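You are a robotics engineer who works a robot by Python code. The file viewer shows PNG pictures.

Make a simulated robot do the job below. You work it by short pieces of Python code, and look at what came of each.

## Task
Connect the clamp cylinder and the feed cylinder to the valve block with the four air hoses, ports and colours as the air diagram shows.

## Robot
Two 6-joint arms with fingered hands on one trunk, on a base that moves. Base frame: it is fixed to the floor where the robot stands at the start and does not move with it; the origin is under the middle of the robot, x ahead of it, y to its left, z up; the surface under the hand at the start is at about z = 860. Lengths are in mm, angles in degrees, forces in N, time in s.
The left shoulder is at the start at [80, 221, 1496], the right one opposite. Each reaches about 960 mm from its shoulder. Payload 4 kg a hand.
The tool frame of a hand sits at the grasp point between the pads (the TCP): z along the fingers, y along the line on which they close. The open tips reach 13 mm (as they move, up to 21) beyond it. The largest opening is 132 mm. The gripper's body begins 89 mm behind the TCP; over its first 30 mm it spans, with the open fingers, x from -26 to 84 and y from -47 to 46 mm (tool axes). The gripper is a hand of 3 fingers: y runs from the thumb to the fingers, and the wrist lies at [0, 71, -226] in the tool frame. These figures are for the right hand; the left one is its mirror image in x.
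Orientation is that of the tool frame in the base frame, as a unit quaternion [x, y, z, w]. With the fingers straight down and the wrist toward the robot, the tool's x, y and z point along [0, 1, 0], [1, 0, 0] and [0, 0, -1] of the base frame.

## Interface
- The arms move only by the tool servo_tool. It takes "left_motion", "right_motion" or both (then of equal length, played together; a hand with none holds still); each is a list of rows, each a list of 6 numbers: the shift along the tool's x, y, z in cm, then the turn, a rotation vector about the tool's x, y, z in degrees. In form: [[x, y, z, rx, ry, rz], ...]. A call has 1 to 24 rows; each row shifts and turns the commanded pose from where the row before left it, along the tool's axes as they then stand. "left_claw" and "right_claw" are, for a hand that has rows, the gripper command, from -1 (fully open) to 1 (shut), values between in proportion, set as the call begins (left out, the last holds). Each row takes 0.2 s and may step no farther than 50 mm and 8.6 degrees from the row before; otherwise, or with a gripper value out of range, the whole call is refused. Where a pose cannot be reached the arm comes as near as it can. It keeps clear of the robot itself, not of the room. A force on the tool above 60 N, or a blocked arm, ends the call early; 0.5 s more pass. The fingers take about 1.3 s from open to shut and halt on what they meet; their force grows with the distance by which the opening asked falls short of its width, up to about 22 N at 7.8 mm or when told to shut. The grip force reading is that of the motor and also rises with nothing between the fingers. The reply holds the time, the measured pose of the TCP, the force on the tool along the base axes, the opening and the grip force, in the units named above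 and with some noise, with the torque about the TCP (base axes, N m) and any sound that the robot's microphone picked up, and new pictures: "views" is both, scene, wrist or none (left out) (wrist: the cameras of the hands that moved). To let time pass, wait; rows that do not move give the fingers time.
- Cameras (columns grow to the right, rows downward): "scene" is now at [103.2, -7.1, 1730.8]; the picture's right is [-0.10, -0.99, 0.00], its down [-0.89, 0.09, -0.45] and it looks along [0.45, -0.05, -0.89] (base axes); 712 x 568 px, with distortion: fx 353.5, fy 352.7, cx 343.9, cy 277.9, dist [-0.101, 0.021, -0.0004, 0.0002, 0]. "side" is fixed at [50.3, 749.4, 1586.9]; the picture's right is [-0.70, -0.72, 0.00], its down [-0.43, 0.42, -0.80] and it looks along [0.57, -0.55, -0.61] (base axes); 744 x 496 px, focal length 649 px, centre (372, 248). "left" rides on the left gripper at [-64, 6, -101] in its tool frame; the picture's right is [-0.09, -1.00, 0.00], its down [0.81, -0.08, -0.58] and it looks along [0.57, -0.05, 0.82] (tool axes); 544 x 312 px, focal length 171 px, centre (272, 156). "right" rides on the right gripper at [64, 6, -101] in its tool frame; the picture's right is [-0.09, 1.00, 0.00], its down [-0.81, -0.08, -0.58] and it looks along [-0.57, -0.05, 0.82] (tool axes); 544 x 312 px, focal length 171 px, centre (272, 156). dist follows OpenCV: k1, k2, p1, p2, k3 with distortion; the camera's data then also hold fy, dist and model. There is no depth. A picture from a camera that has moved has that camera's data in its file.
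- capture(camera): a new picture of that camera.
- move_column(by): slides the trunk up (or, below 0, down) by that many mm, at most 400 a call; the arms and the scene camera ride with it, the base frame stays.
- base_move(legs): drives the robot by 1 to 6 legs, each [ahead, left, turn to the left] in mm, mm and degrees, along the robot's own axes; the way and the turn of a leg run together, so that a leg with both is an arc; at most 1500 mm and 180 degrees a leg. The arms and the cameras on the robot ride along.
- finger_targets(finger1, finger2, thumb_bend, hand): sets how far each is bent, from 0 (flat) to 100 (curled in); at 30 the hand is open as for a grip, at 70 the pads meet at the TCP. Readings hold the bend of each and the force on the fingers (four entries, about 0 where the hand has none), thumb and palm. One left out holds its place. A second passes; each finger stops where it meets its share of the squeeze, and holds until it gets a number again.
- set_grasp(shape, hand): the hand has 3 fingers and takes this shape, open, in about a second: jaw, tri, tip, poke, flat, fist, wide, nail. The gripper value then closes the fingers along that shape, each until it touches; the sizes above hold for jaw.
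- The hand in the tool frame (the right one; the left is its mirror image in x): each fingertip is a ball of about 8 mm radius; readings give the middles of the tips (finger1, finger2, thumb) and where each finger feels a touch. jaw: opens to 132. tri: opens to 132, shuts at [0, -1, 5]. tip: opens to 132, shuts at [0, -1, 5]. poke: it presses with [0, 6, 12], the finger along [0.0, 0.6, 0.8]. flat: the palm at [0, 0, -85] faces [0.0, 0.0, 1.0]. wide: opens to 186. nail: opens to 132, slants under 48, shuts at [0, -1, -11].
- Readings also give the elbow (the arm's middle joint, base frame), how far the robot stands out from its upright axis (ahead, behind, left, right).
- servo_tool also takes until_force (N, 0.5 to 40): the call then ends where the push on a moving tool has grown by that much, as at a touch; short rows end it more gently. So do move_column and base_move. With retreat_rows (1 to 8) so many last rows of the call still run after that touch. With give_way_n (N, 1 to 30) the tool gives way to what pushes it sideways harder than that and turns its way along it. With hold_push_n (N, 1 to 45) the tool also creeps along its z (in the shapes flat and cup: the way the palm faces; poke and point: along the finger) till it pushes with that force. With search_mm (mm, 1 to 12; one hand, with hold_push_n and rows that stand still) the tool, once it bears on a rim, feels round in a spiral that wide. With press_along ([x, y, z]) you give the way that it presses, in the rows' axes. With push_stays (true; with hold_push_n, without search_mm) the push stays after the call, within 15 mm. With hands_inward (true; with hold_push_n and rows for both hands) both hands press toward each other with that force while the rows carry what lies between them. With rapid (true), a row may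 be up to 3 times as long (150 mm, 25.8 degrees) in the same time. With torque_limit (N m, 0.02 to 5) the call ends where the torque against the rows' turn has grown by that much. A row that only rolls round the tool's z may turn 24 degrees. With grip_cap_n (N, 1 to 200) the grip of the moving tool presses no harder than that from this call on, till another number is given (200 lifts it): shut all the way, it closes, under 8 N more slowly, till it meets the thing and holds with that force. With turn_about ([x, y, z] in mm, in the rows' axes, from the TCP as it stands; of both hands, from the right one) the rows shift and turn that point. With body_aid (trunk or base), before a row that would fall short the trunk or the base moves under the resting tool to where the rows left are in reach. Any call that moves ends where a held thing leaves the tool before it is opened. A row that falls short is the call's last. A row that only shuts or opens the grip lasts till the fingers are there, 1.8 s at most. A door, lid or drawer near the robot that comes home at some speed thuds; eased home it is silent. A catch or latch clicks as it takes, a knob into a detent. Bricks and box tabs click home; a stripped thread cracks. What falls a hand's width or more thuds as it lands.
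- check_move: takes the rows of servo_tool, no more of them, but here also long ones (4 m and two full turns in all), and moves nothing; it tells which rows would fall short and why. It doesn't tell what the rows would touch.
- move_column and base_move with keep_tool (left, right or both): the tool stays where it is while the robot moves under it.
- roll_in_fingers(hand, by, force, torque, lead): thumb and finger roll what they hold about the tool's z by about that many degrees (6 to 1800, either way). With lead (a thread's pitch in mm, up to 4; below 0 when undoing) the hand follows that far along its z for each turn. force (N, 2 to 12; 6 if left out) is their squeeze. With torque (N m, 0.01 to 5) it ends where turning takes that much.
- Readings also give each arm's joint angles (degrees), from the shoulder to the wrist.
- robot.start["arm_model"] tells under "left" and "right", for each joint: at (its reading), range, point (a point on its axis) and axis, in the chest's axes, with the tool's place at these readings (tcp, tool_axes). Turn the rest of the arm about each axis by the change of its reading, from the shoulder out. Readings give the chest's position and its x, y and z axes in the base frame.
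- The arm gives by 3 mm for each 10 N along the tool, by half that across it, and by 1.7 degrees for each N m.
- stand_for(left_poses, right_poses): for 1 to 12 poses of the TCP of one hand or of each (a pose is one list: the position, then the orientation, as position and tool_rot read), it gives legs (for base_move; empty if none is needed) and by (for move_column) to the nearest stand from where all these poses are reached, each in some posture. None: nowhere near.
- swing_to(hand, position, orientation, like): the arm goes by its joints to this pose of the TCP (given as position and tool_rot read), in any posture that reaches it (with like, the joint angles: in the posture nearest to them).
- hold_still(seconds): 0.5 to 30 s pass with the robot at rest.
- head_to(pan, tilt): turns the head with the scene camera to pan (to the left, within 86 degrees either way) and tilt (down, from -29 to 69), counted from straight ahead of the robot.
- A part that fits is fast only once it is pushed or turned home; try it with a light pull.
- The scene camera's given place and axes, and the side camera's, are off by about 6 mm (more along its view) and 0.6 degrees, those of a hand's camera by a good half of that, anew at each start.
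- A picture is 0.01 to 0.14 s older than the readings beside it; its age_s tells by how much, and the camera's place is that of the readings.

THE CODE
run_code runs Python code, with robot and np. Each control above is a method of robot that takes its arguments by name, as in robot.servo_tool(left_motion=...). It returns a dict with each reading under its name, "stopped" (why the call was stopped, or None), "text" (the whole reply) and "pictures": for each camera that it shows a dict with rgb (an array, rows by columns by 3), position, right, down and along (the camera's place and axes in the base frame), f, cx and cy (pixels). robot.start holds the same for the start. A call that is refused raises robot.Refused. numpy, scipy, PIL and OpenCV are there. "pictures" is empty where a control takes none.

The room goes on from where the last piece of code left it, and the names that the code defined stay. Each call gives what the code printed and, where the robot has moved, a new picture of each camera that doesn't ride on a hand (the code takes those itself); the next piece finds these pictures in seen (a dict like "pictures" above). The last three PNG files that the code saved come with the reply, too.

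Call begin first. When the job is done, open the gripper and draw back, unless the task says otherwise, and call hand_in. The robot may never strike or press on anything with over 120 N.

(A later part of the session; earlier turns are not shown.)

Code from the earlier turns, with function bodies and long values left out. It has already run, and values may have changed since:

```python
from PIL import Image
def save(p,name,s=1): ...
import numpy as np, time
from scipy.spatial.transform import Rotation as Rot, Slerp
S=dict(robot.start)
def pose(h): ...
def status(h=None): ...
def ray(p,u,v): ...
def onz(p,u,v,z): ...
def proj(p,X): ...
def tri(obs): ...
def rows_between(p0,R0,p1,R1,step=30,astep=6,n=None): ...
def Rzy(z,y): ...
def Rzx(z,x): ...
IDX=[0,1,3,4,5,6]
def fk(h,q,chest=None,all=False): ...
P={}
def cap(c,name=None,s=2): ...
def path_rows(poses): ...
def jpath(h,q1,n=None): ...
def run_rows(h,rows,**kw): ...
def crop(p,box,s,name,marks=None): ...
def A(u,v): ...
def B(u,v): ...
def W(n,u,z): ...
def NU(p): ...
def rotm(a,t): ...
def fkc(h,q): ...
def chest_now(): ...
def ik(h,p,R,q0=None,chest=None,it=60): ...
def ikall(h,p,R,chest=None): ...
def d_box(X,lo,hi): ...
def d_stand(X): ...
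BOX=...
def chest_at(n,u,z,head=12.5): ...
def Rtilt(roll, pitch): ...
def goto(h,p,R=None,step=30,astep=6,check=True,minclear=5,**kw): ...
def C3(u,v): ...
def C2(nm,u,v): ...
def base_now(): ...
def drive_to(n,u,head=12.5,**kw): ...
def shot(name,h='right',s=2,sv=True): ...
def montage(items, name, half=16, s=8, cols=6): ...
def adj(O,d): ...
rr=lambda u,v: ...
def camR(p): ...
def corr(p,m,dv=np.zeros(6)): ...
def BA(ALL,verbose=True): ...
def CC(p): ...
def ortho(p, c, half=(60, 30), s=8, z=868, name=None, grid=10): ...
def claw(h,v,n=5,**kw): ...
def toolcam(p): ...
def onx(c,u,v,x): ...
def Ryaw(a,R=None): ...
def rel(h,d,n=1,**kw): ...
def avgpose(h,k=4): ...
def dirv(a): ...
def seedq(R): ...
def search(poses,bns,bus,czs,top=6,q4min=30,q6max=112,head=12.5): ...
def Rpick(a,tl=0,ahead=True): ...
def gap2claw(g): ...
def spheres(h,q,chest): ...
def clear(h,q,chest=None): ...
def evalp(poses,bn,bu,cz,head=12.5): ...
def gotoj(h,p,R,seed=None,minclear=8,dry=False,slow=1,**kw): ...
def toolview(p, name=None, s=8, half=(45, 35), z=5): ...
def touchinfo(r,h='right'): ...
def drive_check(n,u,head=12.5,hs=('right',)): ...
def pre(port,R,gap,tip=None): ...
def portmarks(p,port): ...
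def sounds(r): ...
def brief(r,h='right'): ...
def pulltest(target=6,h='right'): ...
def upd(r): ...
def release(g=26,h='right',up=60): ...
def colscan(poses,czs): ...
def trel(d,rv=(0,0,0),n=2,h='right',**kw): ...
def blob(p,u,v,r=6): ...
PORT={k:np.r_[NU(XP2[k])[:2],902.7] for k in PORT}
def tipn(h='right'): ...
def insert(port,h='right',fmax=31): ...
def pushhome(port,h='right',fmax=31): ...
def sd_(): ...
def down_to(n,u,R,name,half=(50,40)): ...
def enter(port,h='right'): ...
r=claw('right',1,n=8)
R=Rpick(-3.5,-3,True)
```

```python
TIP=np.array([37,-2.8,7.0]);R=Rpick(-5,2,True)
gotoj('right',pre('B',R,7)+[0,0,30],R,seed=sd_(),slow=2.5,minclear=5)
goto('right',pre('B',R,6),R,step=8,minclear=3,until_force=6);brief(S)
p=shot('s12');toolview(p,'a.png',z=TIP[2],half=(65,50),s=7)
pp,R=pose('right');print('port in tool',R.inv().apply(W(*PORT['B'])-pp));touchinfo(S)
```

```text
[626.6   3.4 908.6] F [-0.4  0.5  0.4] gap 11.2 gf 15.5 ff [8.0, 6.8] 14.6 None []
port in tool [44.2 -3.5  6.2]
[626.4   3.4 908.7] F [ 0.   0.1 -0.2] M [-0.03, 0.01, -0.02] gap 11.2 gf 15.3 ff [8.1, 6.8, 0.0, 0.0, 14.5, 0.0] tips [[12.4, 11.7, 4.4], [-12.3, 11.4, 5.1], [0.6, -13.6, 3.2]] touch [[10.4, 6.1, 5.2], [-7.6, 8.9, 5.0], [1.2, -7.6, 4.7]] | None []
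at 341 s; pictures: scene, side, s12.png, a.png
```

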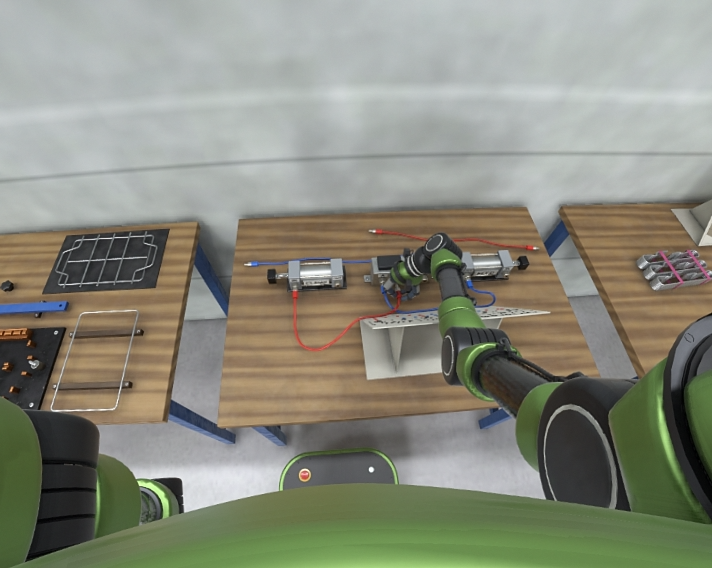

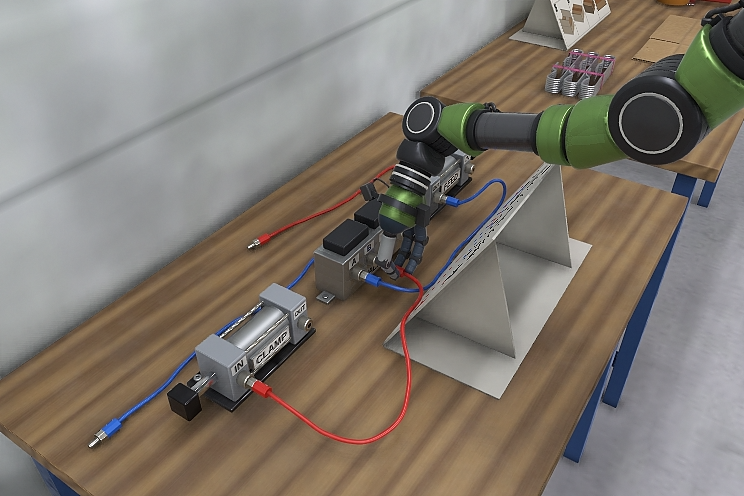

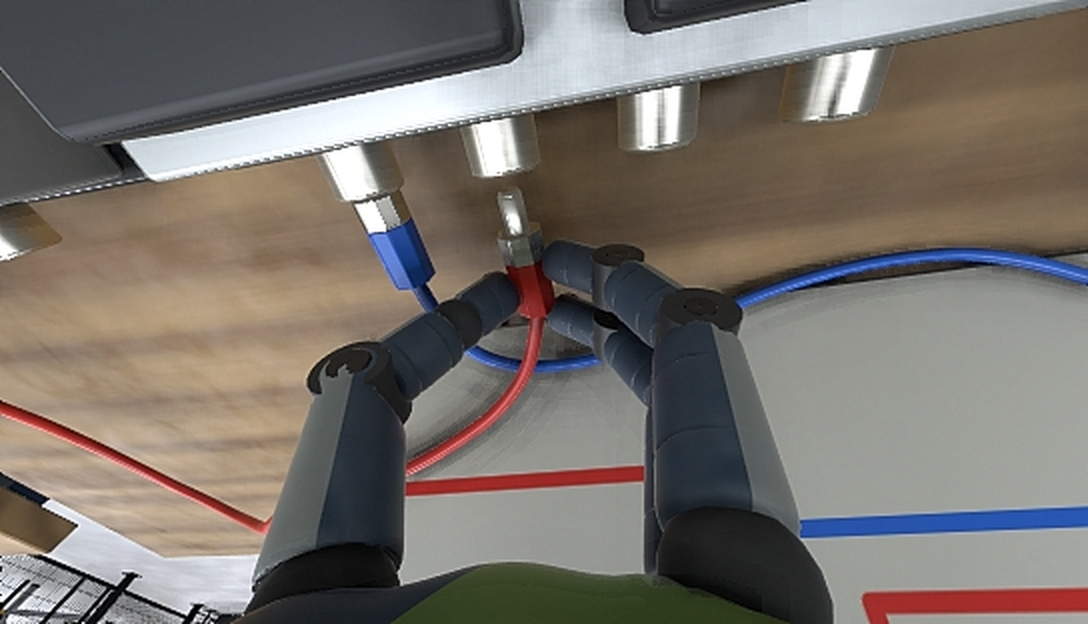

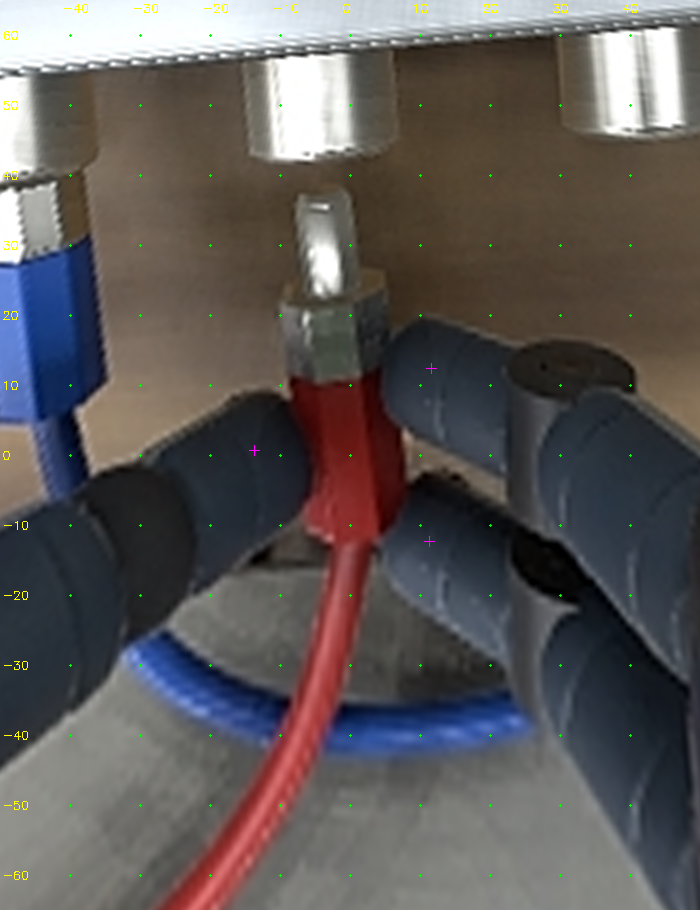

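```python
TIP=np.array([37.5,-3.7,8.0])
trel([0,0.3,-1.6])
ok=enter('B')
if ok: ok=pushhome('B')
print(ok)
p=shot('s13',sv=False);toolview(p,'a.png',z=7,half=(55,50),s=7);touchinfo(S)
```

```text
[638.5   1.  909.5] F [-1.6 -0.8  1. ] gap 10.8 gf 21.9 ff [11.7, 9.8] 20.3 stopped in row 13 (right hand): the force on the tool changed by as mu []
depth 5.4
[638.6   1.1 909.7] F [-4.5 -0.4  0.3] gap 10.8 gf 22.2 ff [12.0, 11.5] 20.2 None []
[641.5   1.8 910.8] F [-6.3 -1.4  0.7] gap 10.8 gf 21.7 ff [11.5, 11.8] 20.8 None []
[642.1   2.1 910.5] F [-7.7 -1.1  0.9] gap 10.8 gf 21.9 ff [12.0, 13.6] 20.6 None []
[641.4   2.4 910.7] F [-12.   -1.2   2.2] gap 10.8 gf 22.4 ff [12.0, 15.1] 21.0 None []
[643.6   3.2 909.5] F [-16.3  -0.7   3.9] gap 10.8 gf 21.9 ff [12.2, 17.1] 21.3 None []
[644.1   3.3 909.8] F [-16.2  -1.4   3.1] gap 10.8 gf 22.4 ff [12.3, 17.2] 21.1 None []
[644.1   3.5 910.6] F [-17.6  -1.8   1.6] gap 10.8 gf 22.2 ff [12.2, 17.8] 21.1 None []
HEARD snap
[648.8   3.6 909.3] F [-15.6  -0.9   2.5] gap 10.8 gf 22.2 ff [11.9, 16.6] 21.4 None ['heard: snap']
depth 15.6
True
[648.8   3.6 909.4] F [-16.1  -0.3   2.8] M [0.01, 0.04, -0.13] gap 10.8 gf 21.2 ff [11.9, 16.4, 0.0, 0.0, 21.4, 0.0] tips [[12.4, 11.7, 4.4], [-12.3, 11.4, 5.1], [0.3, -12.4, 2.9]] touch [[10.7, 6.8, 4.2], [-7.5, 9.3, 5.0], [1.7, -6.2, 3.3]] | None []
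at 351 s; pictures: scene, side, a.png
```

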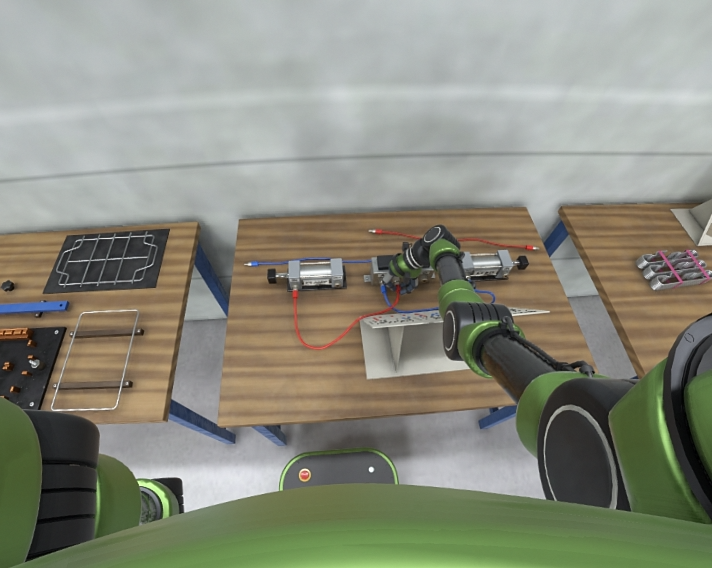

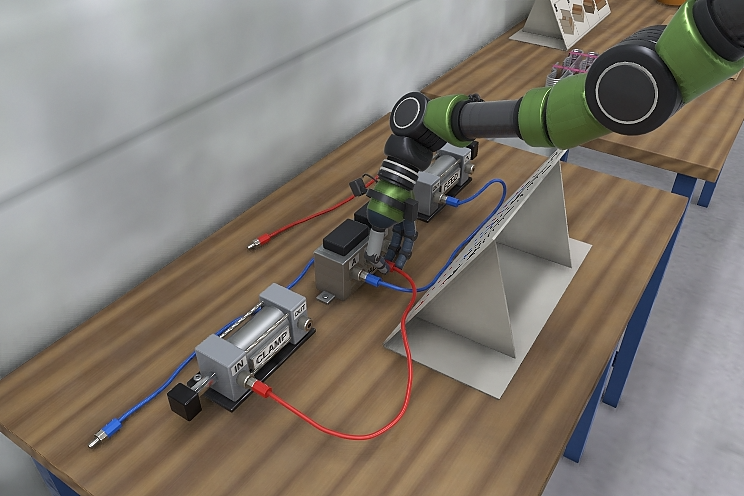

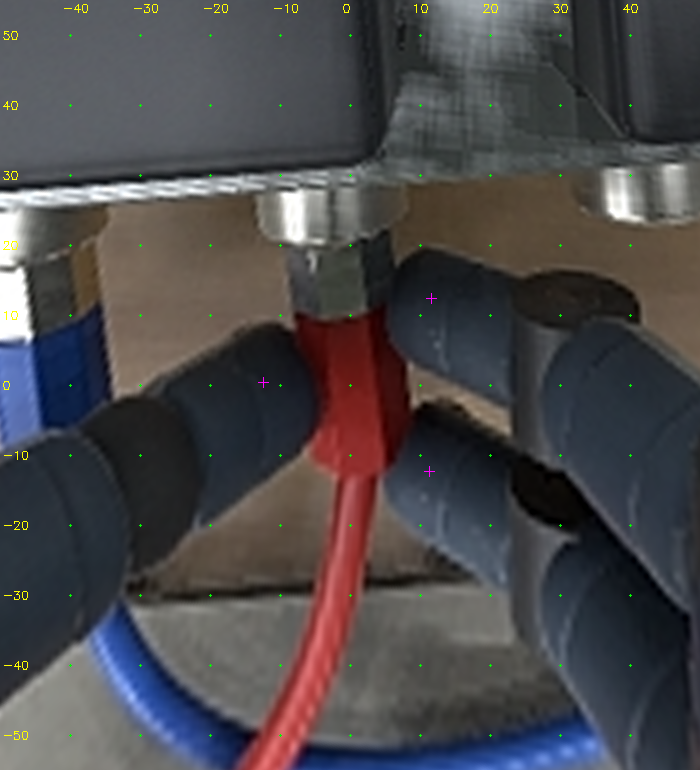

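```python
pulltest();release(g=23,up=75)
gotoj('right',W(690,3,1035),Rpick(0,-10,True),seed=sd_())
p=shot('s14')
```

```text
[648.4   3.5 909.7] F [-7.7 -1.1  1.9] gap 10.7 gf 21.8 ff [12.0, 13.6] 21.0 None []
[646.4   2.3 909.9] F [-2.1  0.2  0.6] gap 10.8 gf 21.9 ff [11.7, 11.5] 20.6 None []
[646.1   2.1 910.4] F [ 5.4  1.1 -2.2] gap 10.9 gf 21.9 ff [11.2, 9.2] 20.0 None []
[646.1   2.  910.4] F [2.4 0.8 0.1] gap 10.9 gf 22.4 ff [11.0, 10.1] 20.5 None []
[646.2   2.1 910.1] F [-0.2 -0.7  1.6] gap 10.9 gf 22.0 ff [11.5, 11.1] 20.0 None []
[646.2   2.2 910.1] F [-0.4 -0.9  0.2] gap 10.9 gf 22.0 ff [11.4, 11.4] 20.3 None []
[646.4   2.  910.2] F [-0.8 -0.2 -0.5] gap 24.1 gf 0.1 ff [0.1, 0.0] 0.0 None []
[644.4   2.5 931.4] F [-0.4 -0.   0.3] gap 24.1 gf 0.0 ff [0.0, 0.0] 0.0 None []
[639.1   1.5 986. ] F [-0.2  0.5 -0.4] gap 24.1 gf 0.0 ff [0.0, 0.1] 0.0 None []
at 360 s; pictures: scene, side, s14.png
```

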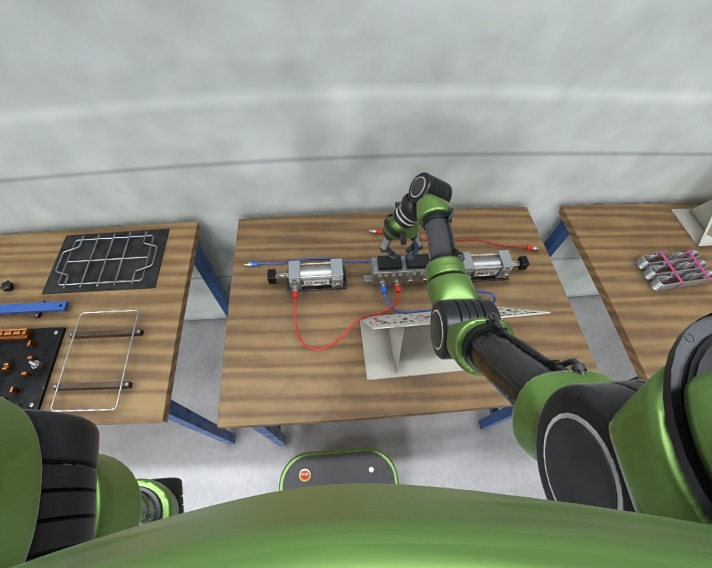

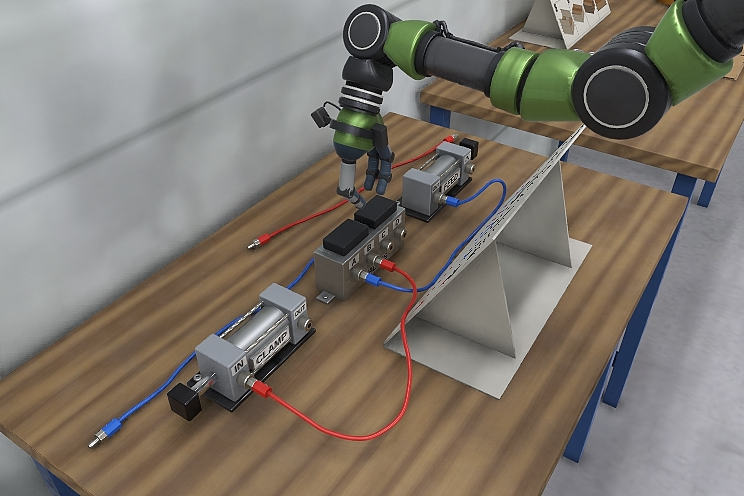

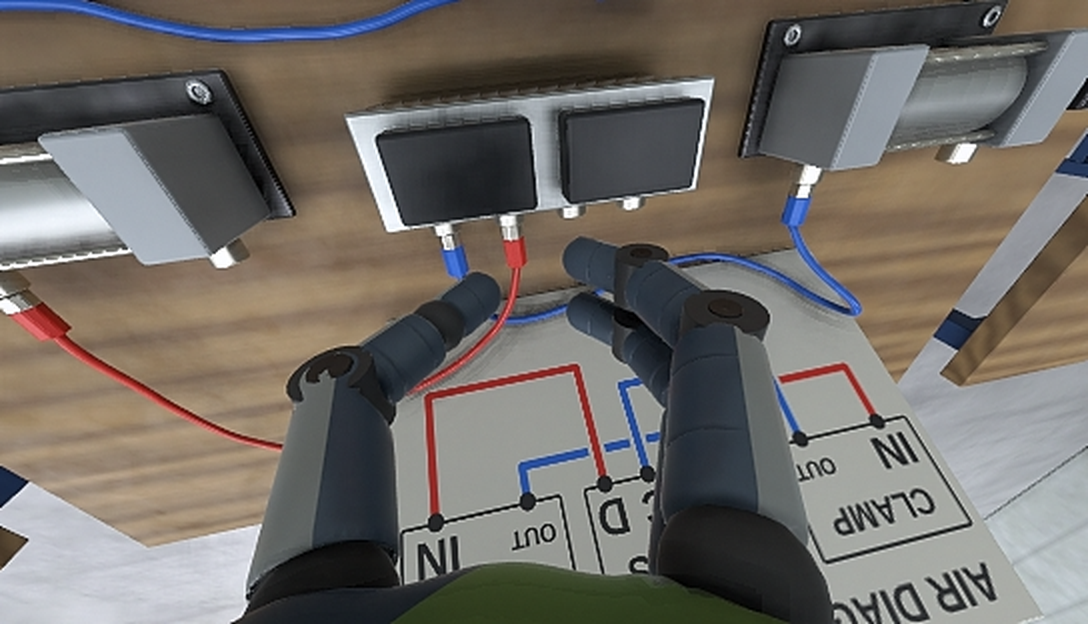

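```python
def relray(nm,u,v):
    p=P[nm];o,d=ray(CC(p),u/2-.5,v/2-.5);x,y,hd=p['base'];Rb=Rot.from_euler('z',-hd,degrees=True)
    return Rb.apply(o-[x,y,0])[:2],Rb.apply(d)[:2]
def inter(a,b):
    t=np.linalg.solve(np.stack([a[1],-b[1]],1),b[0]-a[0]);return a[0]+t[0]*a[1]
print('channel right edge',inter(relray('s1',1080,78),relray('s7',940,620)))
print('channel left edge',inter(relray('s1',1080,316),relray('s7',868,620)))
print('column right corner',inter(relray('s1',900,3),relray('s7',1000,620)))
print('blue2 -u',NU(onz(CC(P['r2']),537/2,108/2,867)),NU(onz(CC(P['r2']),582/2,105/2,867)),NU(onz(CC(P['p9']),893/2,65/2,867)))
print('blue2 +u',NU(onz(seen['side'],111,428,867)),NU(onz(seen['scene'],254,264,867)))
print('red1 +u',NU(onz(CC(P['p8']),880/2,250/2,867)),NU(onz(CC(P['p8']),895/2,207/2,867)),'red1 -u',NU(onz(CC(P['q12']),196/2,397/2,867)),NU(onz(CC(P['q12']),155/2,398/2,867)))
print('valve back',NU(onz(CC(P['s14']),345/2,115/2,935)),NU(onz(CC(P['s14']),714/2,78/2,935)))
print('table back/wall',NU(onz(CC(P['p8']),873/2,502/2,860)),NU(onz(CC(P['p8']),1065/2,10/2,860)),NU(onz(CC(P['v1']),995/2,442/2,860)))
X,e=tri([(CC(P['v2']),375/2,427/2),(CC(P['v1']),421/2,338/2)]);print('coil top',NU(X),e)
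X,e=tri([(CC(P['v2']),403/2,477/2),(CC(P['v1']),436/2,378/2)]);print('coil top back',NU(X),e)
```

```text
channel right edge [ 21.9 -61.9]
channel left edge [-64.3  82.5]
column right corner [  39.4 -107.6]
blue2 -u [795.6 -83.2 867. ] [ 794.7 -119.   867. ] [796.2 -82.3 867. ]
blue2 +u [805.2 456.1 867. ] [813.  457.6 867. ]
red1 +u [909.   24.4 867. ] [913.7  60.  867. ] red1 -u [ 802.3 -501.8  867. ] [ 796.1 -534.4  867. ]
valve back [746.9  74.6 935. ] [ 745.4 -117.4  935. ]
table back/wall [1009.7 -569.8  860. ] [1005.2  142.6  860. ] [1000.1  523.9  860. ]
coil top [ 712.6 -105.6  943.4] [0.9, 0.9]
coil top back [740.9 -98.2 954.2] [0.8, 0.8]
at 360 s; pictures: none, as the robot has not moved
```

```python
BOX['wall']=([1003,-2000,0],[1200,2000,3000]);BOX['valve']=([688,-117,860],[748,76,958])
def evalp2(poses,bn,bu,cz,head):
    ch=chest_at(bn+1.5,bu+1.5,cz,head);o=[]
    for p,R,sd0 in poses:
        q,e=ik('right',p,R,sd0,ch,it=50)
        if e>0.5: return None
        X,r,nm=spheres('right',q,ch);X=NU(X);arm=np.array([n not in('palm','cam','finger') for n in nm])
        c=min((d_stand(X)-r)[arm].min(),(1003-X[:,0]-r).min())
        o.append((round(c),q[IDX].round().astype(int).tolist()))
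    return o
def search2(poses,bns,bus,czs,heads,top=8,q4min=32):
    res=[]
    for hd in heads:
     for bn in bns:
      for bu in bus:
       for cz in czs:
        o=evalp2(poses,bn,bu,cz,hd)
        if o and min(x[1][2] for x in o)>=q4min and max(abs(x[1][4]) for x in o)<=113 and max(abs(x[1][5]) for x in o)<=162: res.append((min(x[0] for x in o),hd,bn,bu,cz,o))
    res.sort(key=lambda x:-x[0])
    for r in res[:top]: print(r)
    return res
Rg=Rpick(90,0,False);s0=[-20,35,0,40,-35,-45,-115]
res=search2([(W(808,455,874),Rg,s0)],[120,150,180],[140,170,200],[1400,1440,1480,1520,1560],[22.5,32.5,42.5],top=25)
```

```text
(74, 42.5, 180, 200, 1520, [(74, [-17, 33, 41, -37, -51, -115])])
(72, 32.5, 180, 200, 1480, [(72, [-27, 42, 33, -37, -51, -116])])
(55, 42.5, 150, 140, 1440, [(55, [-19, 46, 32, -36, -55, -116])])
(53, 42.5, 120, 170, 1440, [(53, [-15, 45, 33, -34, -53, -121])])
(51, 32.5, 180, 170, 1440, [(51, [-29, 45, 34, -36, -56, -117])])
(50, 32.5, 150, 200, 1440, [(50, [-25, 44, 35, -34, -54, -121])])
(49, 42.5, 180, 170, 1480, [(49, [-19, 36, 44, -36, -56, -117])])
(48, 42.5, 150, 200, 1480, [(48, [-15, 35, 44, -34, -54, -121])])
(41, 32.5, 180, 140, 1400, [(41, [-30, 50, 32, -35, -59, -117])])
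(38, 32.5, 120, 200, 1400, [(38, [-23, 48, 34, -32, -55, -125])])
(37, 42.5, 120, 140, 1400, [(37, [-17, 49, 33, -34, -57, -121])])
(35, 32.5, 150, 170, 1400, [(35, [-27, 48, 34, -33, -58, -121])])
(34, 42.5, 180, 140, 1440, [(34, [-21, 39, 44, -35, -61, -118])])
(33, 42.5, 120, 200, 1440, [(33, [-13, 38, 46, -31, -57, -126])])
(32, 22.5, 180, 200, 1400, [(32, [-36, 47, 36, -33, -58, -123])])
(32, 42.5, 180, 200, 1480, [(32, [-17, 30, 53, -33, -58, -122])])
(29, 42.5, 150, 170, 1440, [(29, [-17, 38, 46, -33, -59, -122])])
(28, 32.5, 180, 200, 1440, [(28, [-27, 38, 47, -33, -59, -123])])
(19, 42.5, 150, 200, 1440, [(19, [-15, 33, 55, -31, -61, -127])])
(18, 42.5, 120, 170, 1400, [(18, [-15, 42, 46, -31, -61, -127])])
(18, 42.5, 150, 140, 1400, [(18, [-19, 43, 45, -33, -63, -123])])
(18, 42.5, 180, 170, 1440, [(18, [-19, 34, 54, -33, -63, -122])])
(17, 32.5, 150, 200, 1400, [(17, [-25, 42, 47, -31, -62, -127])])
(17, 32.5, 180, 170, 1400, [(17, [-29, 42, 46, -33, -63, -123])])
(11, 42.5, 120, 200, 1400, [(11, [-13, 37, 55, -29, -64, -131])])
at 360 s; pictures: none, as the robot has not moved
```

```python
sc=seen['scene']
print('legs',NU(onz(sc,283,444,0)),NU(onz(sc,483,427,0)))
print('base outline z=250',[ (NU(onz(sc,u,v,250))[:2]-NU(base_now()[0])[:2]).round().tolist() for u,v in [(280,480),(290,460),(310,451),(370,451),(390,460),(398,480)]])
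def drive_check2(n,u,head,hs=('right',)):
    b,hd=base_now();c,C=chest_now();d=W(n,u,0)-b;out=[]
    for h in hs:
        for t in np.linspace(0,1,8):
            Rz=Rot.from_euler('z',(head-hd)*t,degrees=True).as_matrix();out.append(clear(h,S[h+'_joint angles'],(c,Rz@C)))
        for t in np.linspace(0,1,12): out.append(clear(h,S[h+'_joint angles'],(c+d*t,Rz@C)))
    return min(out)
print(drive_check2(175,180,42.5,('right','left')))
```

```text
legs [357.7 490.4   0. ] [ 345.9 -493.8    0. ]
base outline z=250 [[160.0, 242.0], [232.0, 200.0], [261.0, 118.0], [240.0, -128.0], [198.0, -205.0], [121.0, -226.0]]
(63, 'valve', 'finger')
at 360 s; pictures: none, as the robot has not moved
```

```python
print(drive_check2(180,150,42.5,('right','left')))
drive_to(33,150);drive_to(180,150,42.5);status('right')
upd(robot.head_to(pan=-25,tilt=58))
Rg=Rpick(90,0,False)
for cz in [1500,1485,1470,1455]:
    c0,C=chest_now();ch=(np.array([c0[0],c0[1],cz]),C);q,e=ik('right',W(808,455,874),Rg,s0,ch);print(cz,q,round(e,1),clear('right',q,ch))
```

```text
(63, 'valve', 'finger')
base [ 33.7 143.5] 12.5 None
base [172.9 156. ] 42.3 None
right p [ 773.2  466.  1035.7] x [0.74, 0.67, -0.01] y [0.66, -0.73, 0.17] z [0.11, -0.13, -0.98] F [-0.4, -0.6, 0.1] gap 24.2 gf 0.0 q [2.9, 32.5, 0.0, 60.6, 30.2, -94.3, 89.4]
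stopped None clock 365.8
1500 [ -20.2   45.4    0.    22.2  -41.6  -47.6 -106.7] 0.0 (33, 'clamprod', 'finger')
1485 [ -20.2   41.7    0.    32.2  -38.3  -52.4 -111.9] 0.0 (33, 'clamprod', 'finger')
1470 [ -20.2   39.7    0.    38.5  -36.4  -55.9 -115.1] 0.0 (33, 'clamprod', 'finger')
1455 [ -20.2   38.3    0.    43.5  -35.   -58.8 -117.7] 0.0 (33, 'clamprod', 'finger')
at 367 s; pictures: scene, side
```

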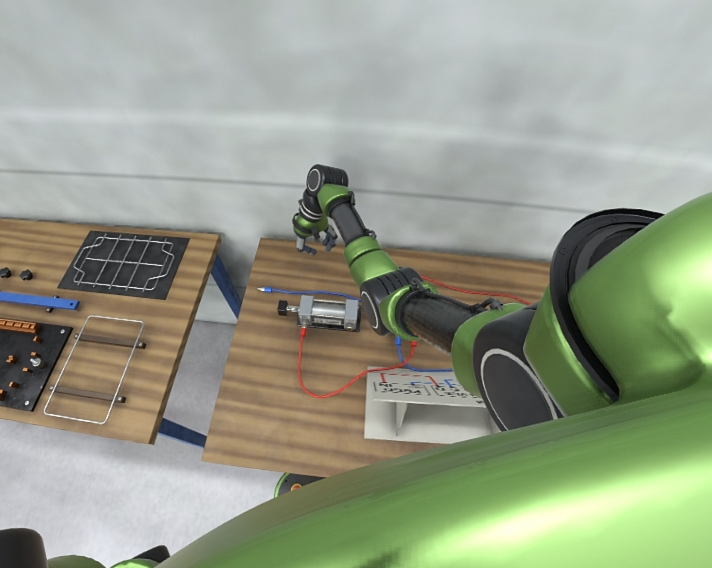

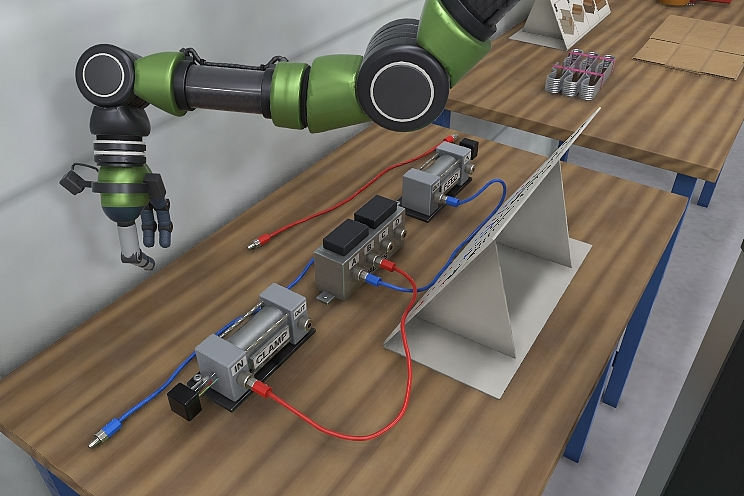

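```python
gotoj('right',W(808,455,980),Rg,seed=s0,dry=True)
gotoj('right',W(808,455,980),Rg,seed=s0,minclear=20,right_claw=gap2claw(34));status('right')
upd(robot.move_column(by=-65));status('right')
p=shot('t1');ortho(p,(808,450),half=(65,50),s=7,z=867.3,name='a.png');
```

```text
q [ -20.2   40.9    0.    34.4  -37.6  -53.6 -113. ] e 0.012573805327006502 (39, 'wall', 'finger') [[853.0, 286.0, 1037.0], [909.0, 327.0, 1032.0], [931.0, 388.0, 1038.0], [912.0, 450.0, 1037.0], [866.0, 487.0, 1019.0], [822.0, 485.0, 993.0], [808.0, 455.0, 980.0]]
right p [689.  618.4 981.4] x [0.22, -0.98, -0.0] y [-0.98, -0.22, -0.0] z [0.0, 0.0, -1.0] F [-0.6, 0.1, 0.3] gap 33.9 gf 0.0 q [-20.3, 38.0, 0.0, 40.6, -36.4, -55.9, -115.0]
stopped None clock 376.7
right p [689.6 617.5 916.9] x [0.22, -0.98, -0.0] y [-0.98, -0.22, -0.0] z [0.0, 0.0, -1.0] F [-0.1, 0.0, -0.5] gap 33.9 gf 0.0 q [-20.3, 38.2, 0.0, 40.0, -36.6, -55.6, -114.8]
stopped None clock 378.1
at 379 s; pictures: scene, side, t1.png, a.png
```

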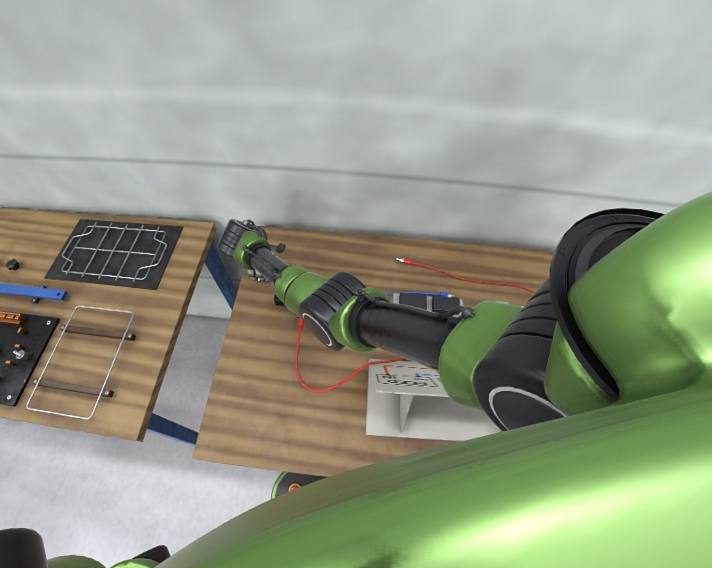

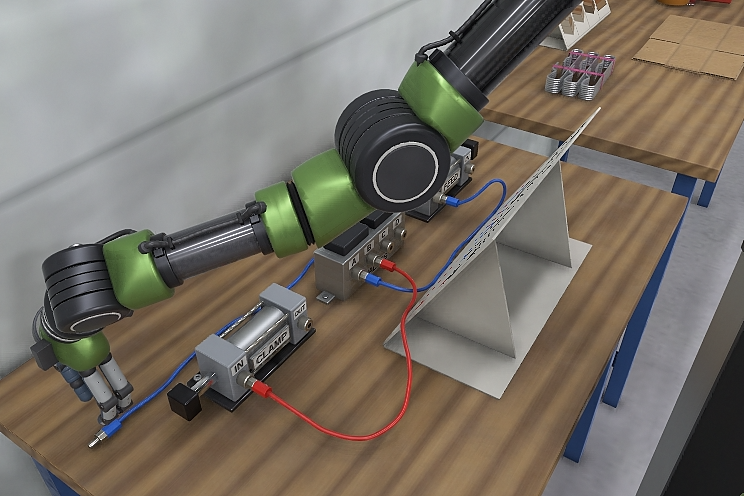

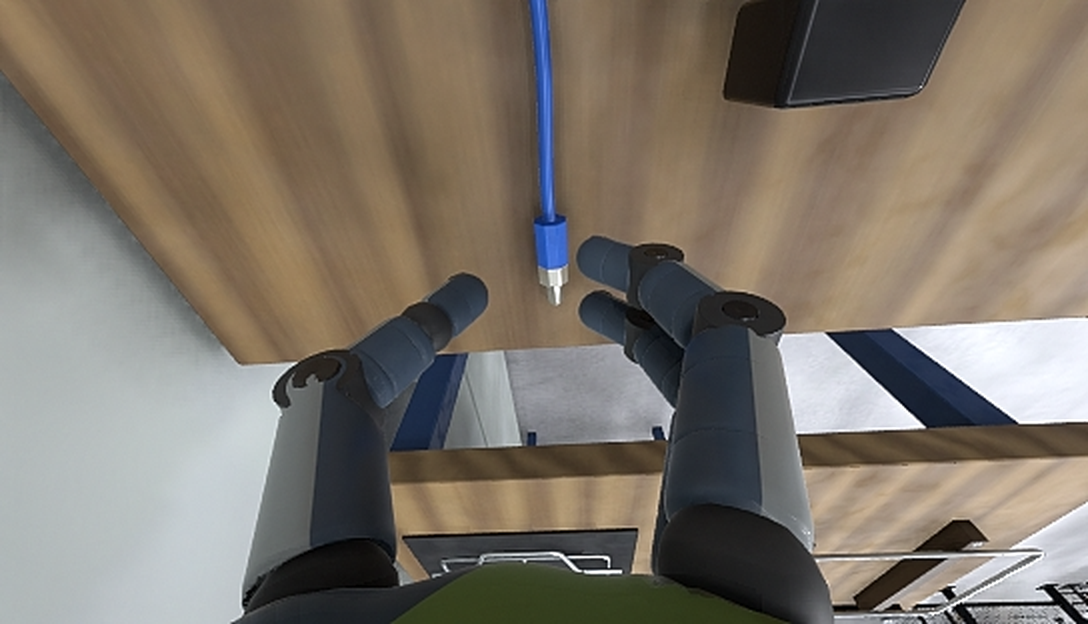

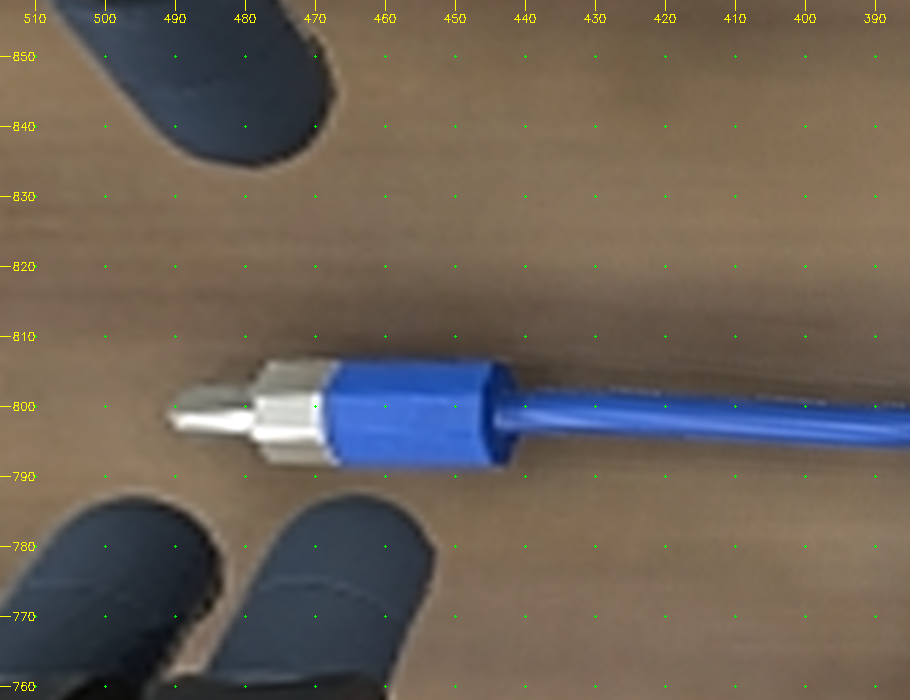

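```python
BOX['clamprod']=([702,335,883],[742,408,923])
goto('right',W(799,455,917),Rpick(89.5,0,False))
upd(robot.move_column(by=-28))
down_to(799,455,Rpick(89.5,0,False),'t2');status('right')
```

```text
[799.1 457.  874.7] F [ 0.4 -0.4  2.3] gap 34.1 gf 0.0 ff [0.1, 0.1] 1.4 stopped in row 11 (right hand): the force on the tool changed by as mu []
right p [681.4 619.  875.1] x [0.21, -0.98, -0.0] y [-0.98, -0.21, 0.01] z [-0.01, -0.0, -1.0] F [-1.0, 0.5, 1.9] gap 33.1 gf 0.0 q [-20.9, 39.8, 0.0, 34.6, -38.1, -53.5, -111.3]
stopped None clock 384.4
at 384 s; pictures: scene, side, a.png
```

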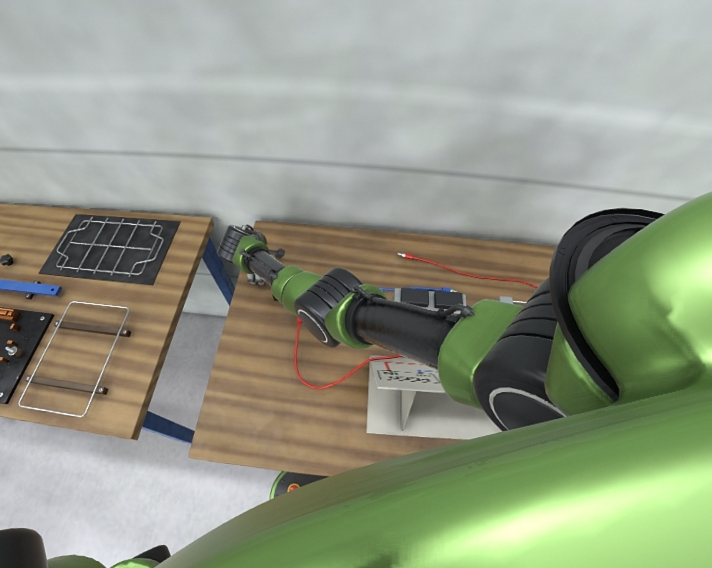

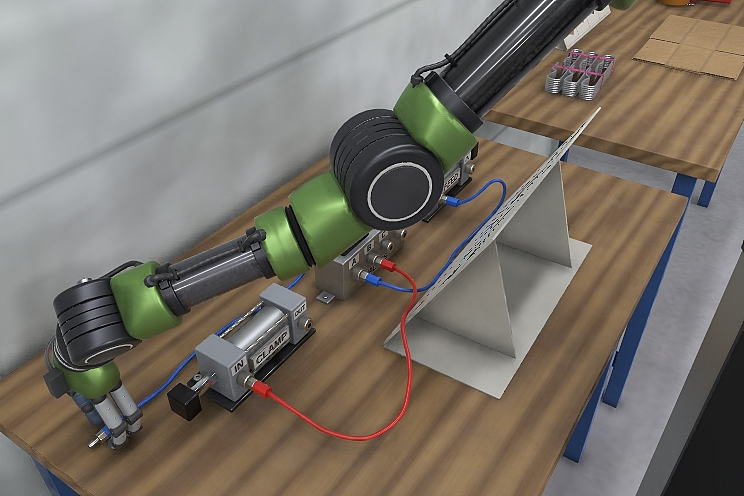

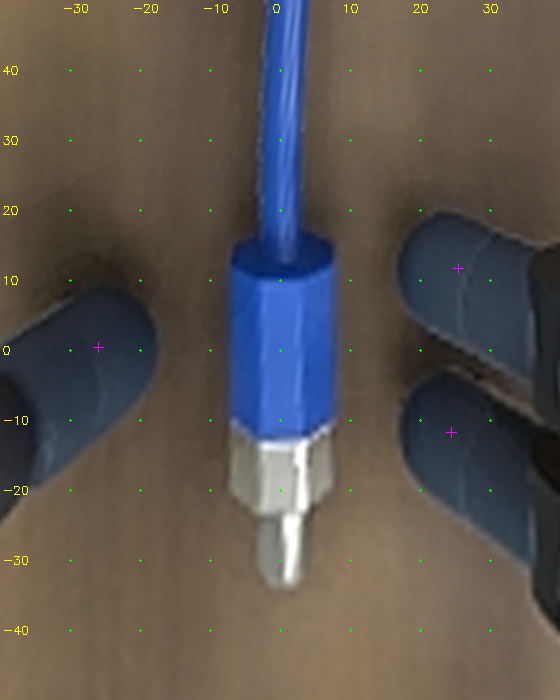

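```python
trel([2.0,0.3,-0.4])
r=claw('right',1,n=8);touchinfo(r)
p=shot('t3',sv=False)
upd(robot.move_column(by=float(S['trunk travel left (down, up)'][1])-1))
gotoj('right',W(790,420,1070),Rpick(80,0,False),seed=sd_(),slow=2.5,minclear=25);brief(S)
for tgt,d in [((720,330,1090),60),((650,270,1070),45)]:
    gotoj('right',W(*tgt),Rpick(d,-10,False),seed=sd_(),dry=True)
res=search([(W(626,185,910),Rpick(0,-8,False)),(W(662,185,910),Rpick(0,-8,False))],[33,45],[200,260,320],[1584,1560])
p=shot('t4',sv=False)
Image.fromarray(np.hstack([toolview(P[k],z=7,half=(50,25),s=7) for k in ['t3','t4']])).save('a.png')
```

```text
[799.9 454.5 875.1] F [-0.1  0.1 -0.3] M [-0.03, -0.01, -0.02] gap 13.2 gf 22.3 ff [10.2, 10.0, 0.0, 0.1, 20.0, 0.0] tips [[12.1, 12.0, 5.2], [-12.2, 11.0, 5.2], [0.6, -13.7, 2.4]] touch [[10.4, 5.4, 5.0], [-10.9, 6.3, 4.5], [0.1, -8.5, 2.6]] | None []
[ 789.8  420.8 1071.7] F [ 0.5  0.5 -0.3] gap 12.8 gf 22.2 ff [9.7, 9.9] 19.3 None []
q [ -15.6   17.7    0.    92.4  -29.4 -100.4 -112.5] e 0.001914464462796657 (31, 'stand', 'elbow') [[787.0, 419.0, 1074.0], [778.0, 404.0, 1075.0], [768.0, 389.0, 1077.0], [757.0, 374.0, 1079.0], [746.0, 359.0, 1082.0], [733.0, 344.0, 1086.0], [720.0, 330.0, 1090.0]]
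q [ -16.9    4.5    0.   106.5  -31.8 -109.   -99.5] e 0.0006957929535864919 (9, 'stand', 'elbow') [[787.0, 419.0, 1074.0], [767.0, 395.0, 1068.0], [746.0, 370.0, 1064.0], [724.0, 345.0, 1062.0], [700.0, 320.0, 1063.0], [676.0, 295.0, 1065.0], [650.0, 270.0, 1070.0]]
(27, 45, 320, 1584, [(27, [-14, 26, 50, -31, -85, -71]), (52, [-13, 35, 33, -32, -79, -68])])
(18, 33, 320, 1560, [(18, [-13, 26, 53, -31, -88, -73]), (37, [-13, 36, 37, -31, -82, -71])])
(13, 45, 320, 1560, [(13, [-14, 24, 57, -31, -90, -74]), (27, [-13, 32, 43, -31, -85, -72])])
(8, 45, 260, 1560, [(8, [-20, 28, 51, -30, -91, -67]), (34, [-19, 37, 34, -30, -84, -65])])
at 393 s; pictures: scene, side, a.png
```

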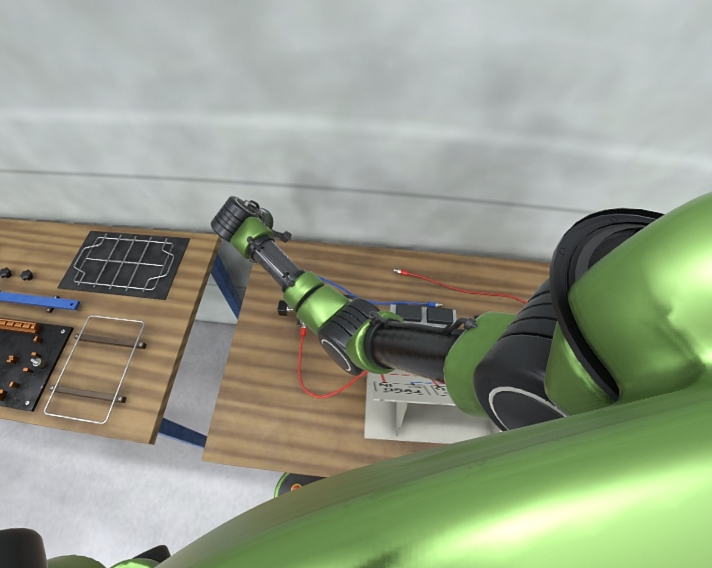

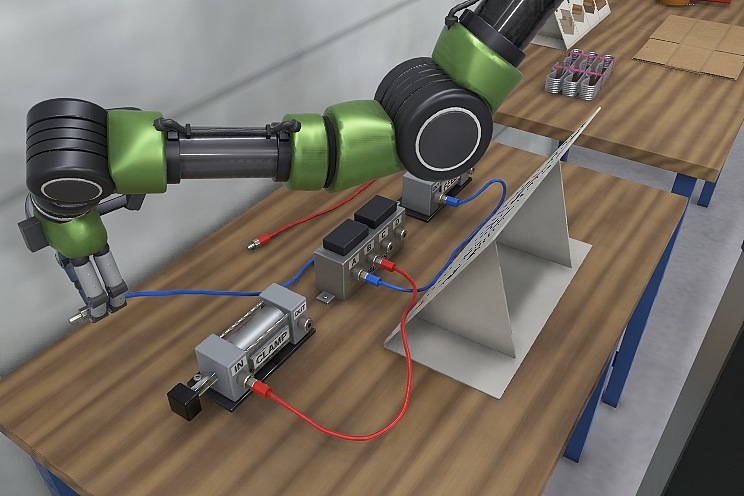

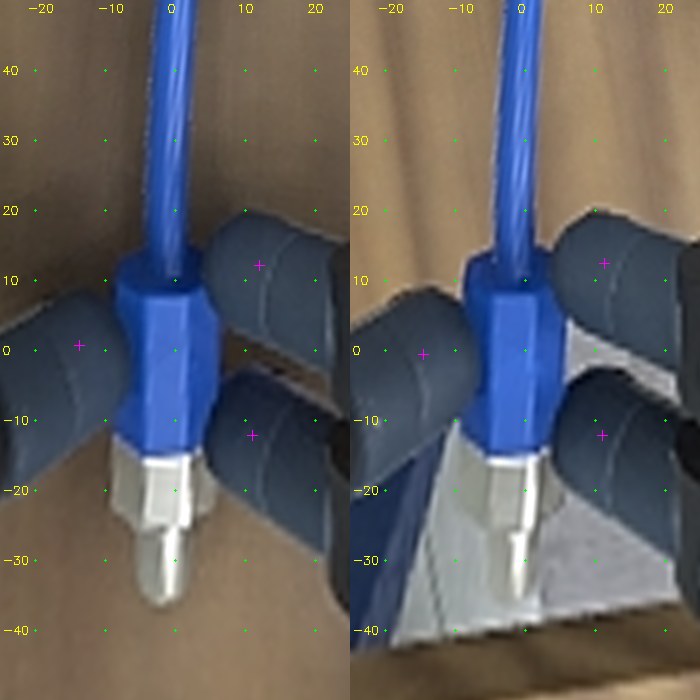

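```python
print(drive_check2(60,170,42.3));drive_to(60,170,42.3);brief(S)
gotoj('right',W(640,290,1060),Rpick(45,-8,False),seed=sd_(),slow=2.5,minclear=25);status('right')
def keep_check(n,u,head,h='right'):
    b,hd=base_now();c,C=chest_now();d=W(n,u,0)-b;p,R=pose(h);q=np.array(S[h+'_joint angles']);out=[]
    for t1,t2 in [(t,0) for t in np.linspace(0,1,6)]+[(1,t) for t in np.linspace(0,1,8)]:
        Rz=Rot.from_euler('z',(head-hd)*t1,degrees=True).as_matrix();ch=(c+d*t2,Rz@C);q,e=ik(h,p,R,q,ch);out.append((clear(h,q,ch),round(e),q[IDX].round().tolist()))
    return min(out),max(o[1] for o in out),min(o[2][2] for o in out)
print(keep_check(42,320,12.5))
```

```text
(74, 'stand', 'elbow')
base [ 65.1 164.7] 42.3 None
[ 678.2  435.2 1070.7] F [ 0.2 -0.2  0.6] gap 12.8 gf 22.1 ff [10.1, 10.7] 20.6 None []
right p [ 559.4  420.1 1060.4] x [-0.54, -0.84, -0.0] y [-0.83, 0.53, 0.14] z [-0.11, 0.08, -0.99] F [0.0, 0.4, 0.8] gap 12.7 gf 22.2 q [-9.7, 15.2, 0.0, 90.9, -32.5, -100.7, -103.0]
stopped None clock 398.5
(((48, 'stand', 'fore'), 0, [-10.0, 15.0, 90.0, -32.0, -101.0, -103.0]), 0, 58.0)
at 399 s; pictures: scene, side
```

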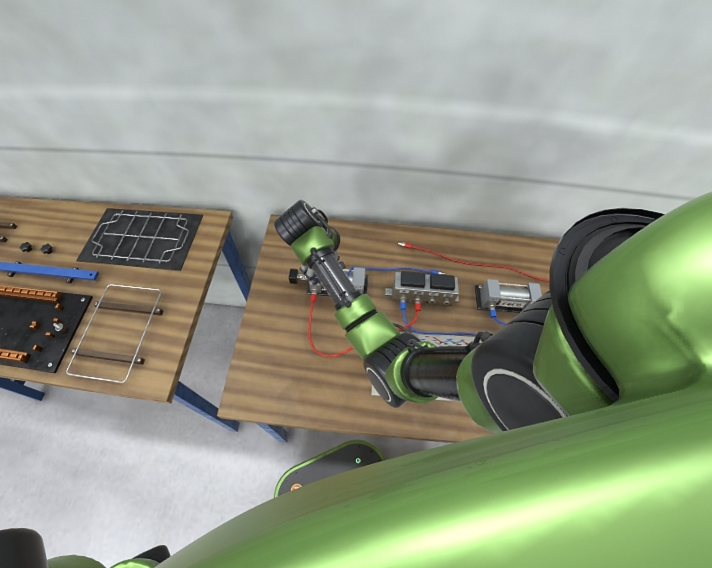

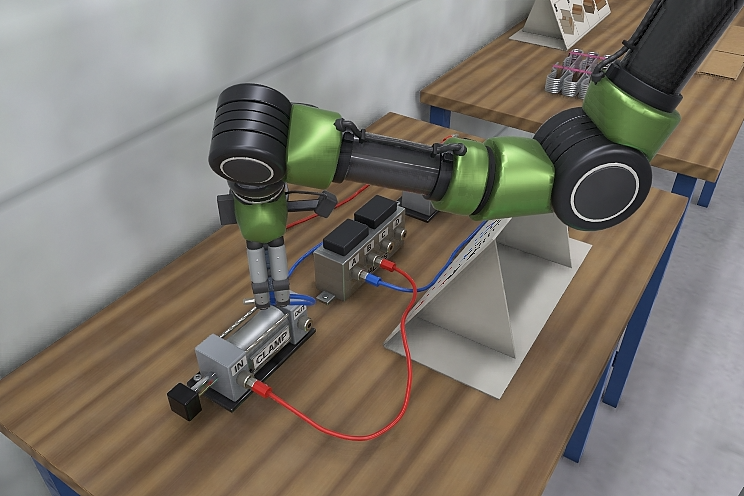

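```python
drive_to(42,320,12.5,keep_tool='right');brief(S);upd(robot.head_to(pan=-8,tilt=58))
gotoj('right',W(620,215,985),Rpick(20,-8,False),seed=sd_(),slow=2.5,minclear=15);brief(S)
p=shot('t5')
```

```text
HEARD thud
base [ 66.7 167.3] 31.1 stopped in leg 1: the held thing left the tool; the commanded pose is now the measured one
[ 638.9  285.4 1058.7] F [-0.  -0.5  0.3] gap 0.0 gf 22.0 ff [0.1, 0.1] 0.0 stopped in leg 1: the held thing left the tool; the commanded pose is  ['heard: thud']
[620.5 215.  984.3] F [ 0.  -0.4 -0.5] gap 0.0 gf 21.9 ff [0.1, 0.0] 0.0 None []
at 406 s; pictures: scene, side, t5.png
```

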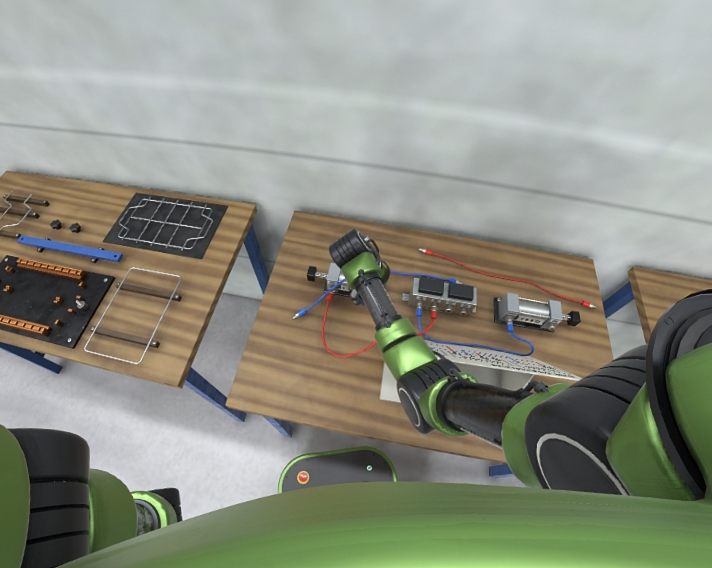

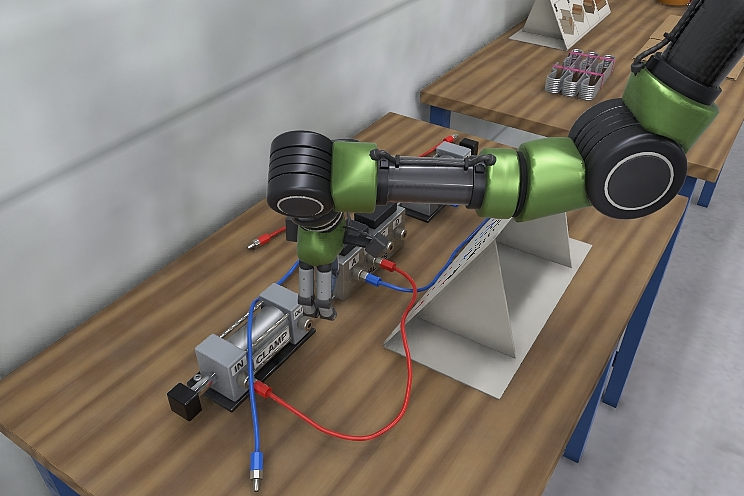

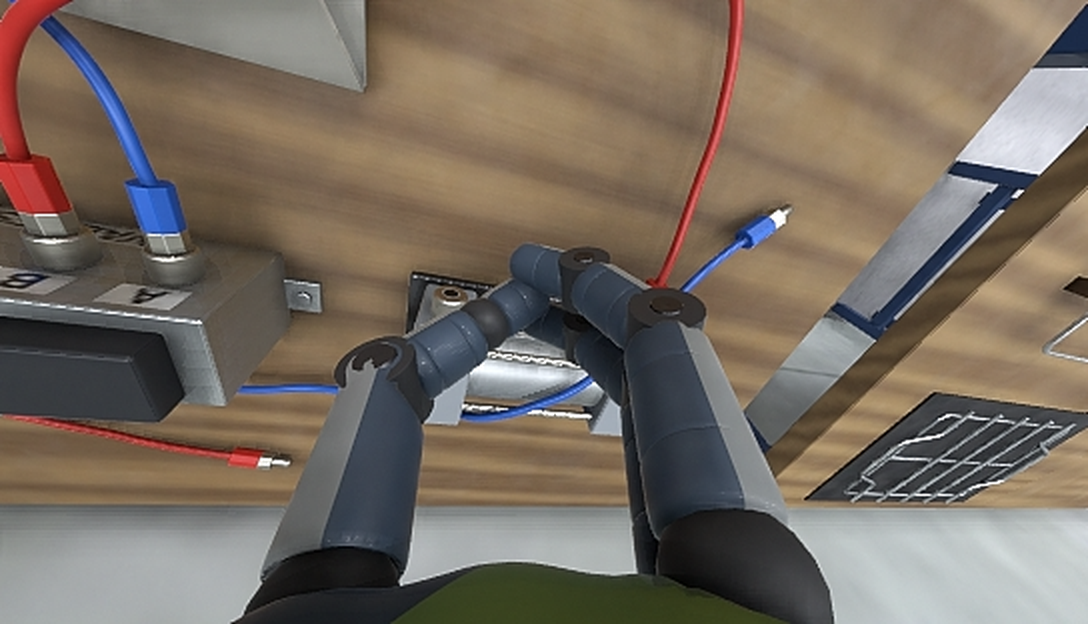

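```python
claw('right',gap2claw(34),n=3)
gotoj('right',W(630,215,1040),Rpick(20,-8,False),seed=sd_())
print(drive_check2(42,320,12.5));drive_to(42,320,12.5)
p=shot('t6')
a,b=NU(onz(seen['side'],257,462,867)),NU(onz(seen['side'],256,490,867));print(a,b,np.degrees(np.arctan2(*(b-a)[[1,0]])))
c=CC(P['t5']);a,b=NU(onz(c,756/2,231/2,867)),NU(onz(c,790/2,207/2,867));print(a,b,np.degrees(np.arctan2(*(b-a)[[1,0]])))
```

```text
(40, 'stand', 'fore')
base [ 41.1 314. ] 12.3 None
[606.2 388.2 867. ] [580.7 418.9 867. ] 129.6327810116881
[598.6 397.7 867. ] [576.6 412.8 867. ] 145.52524390126456
at 413 s; pictures: scene, side, t6.png
```

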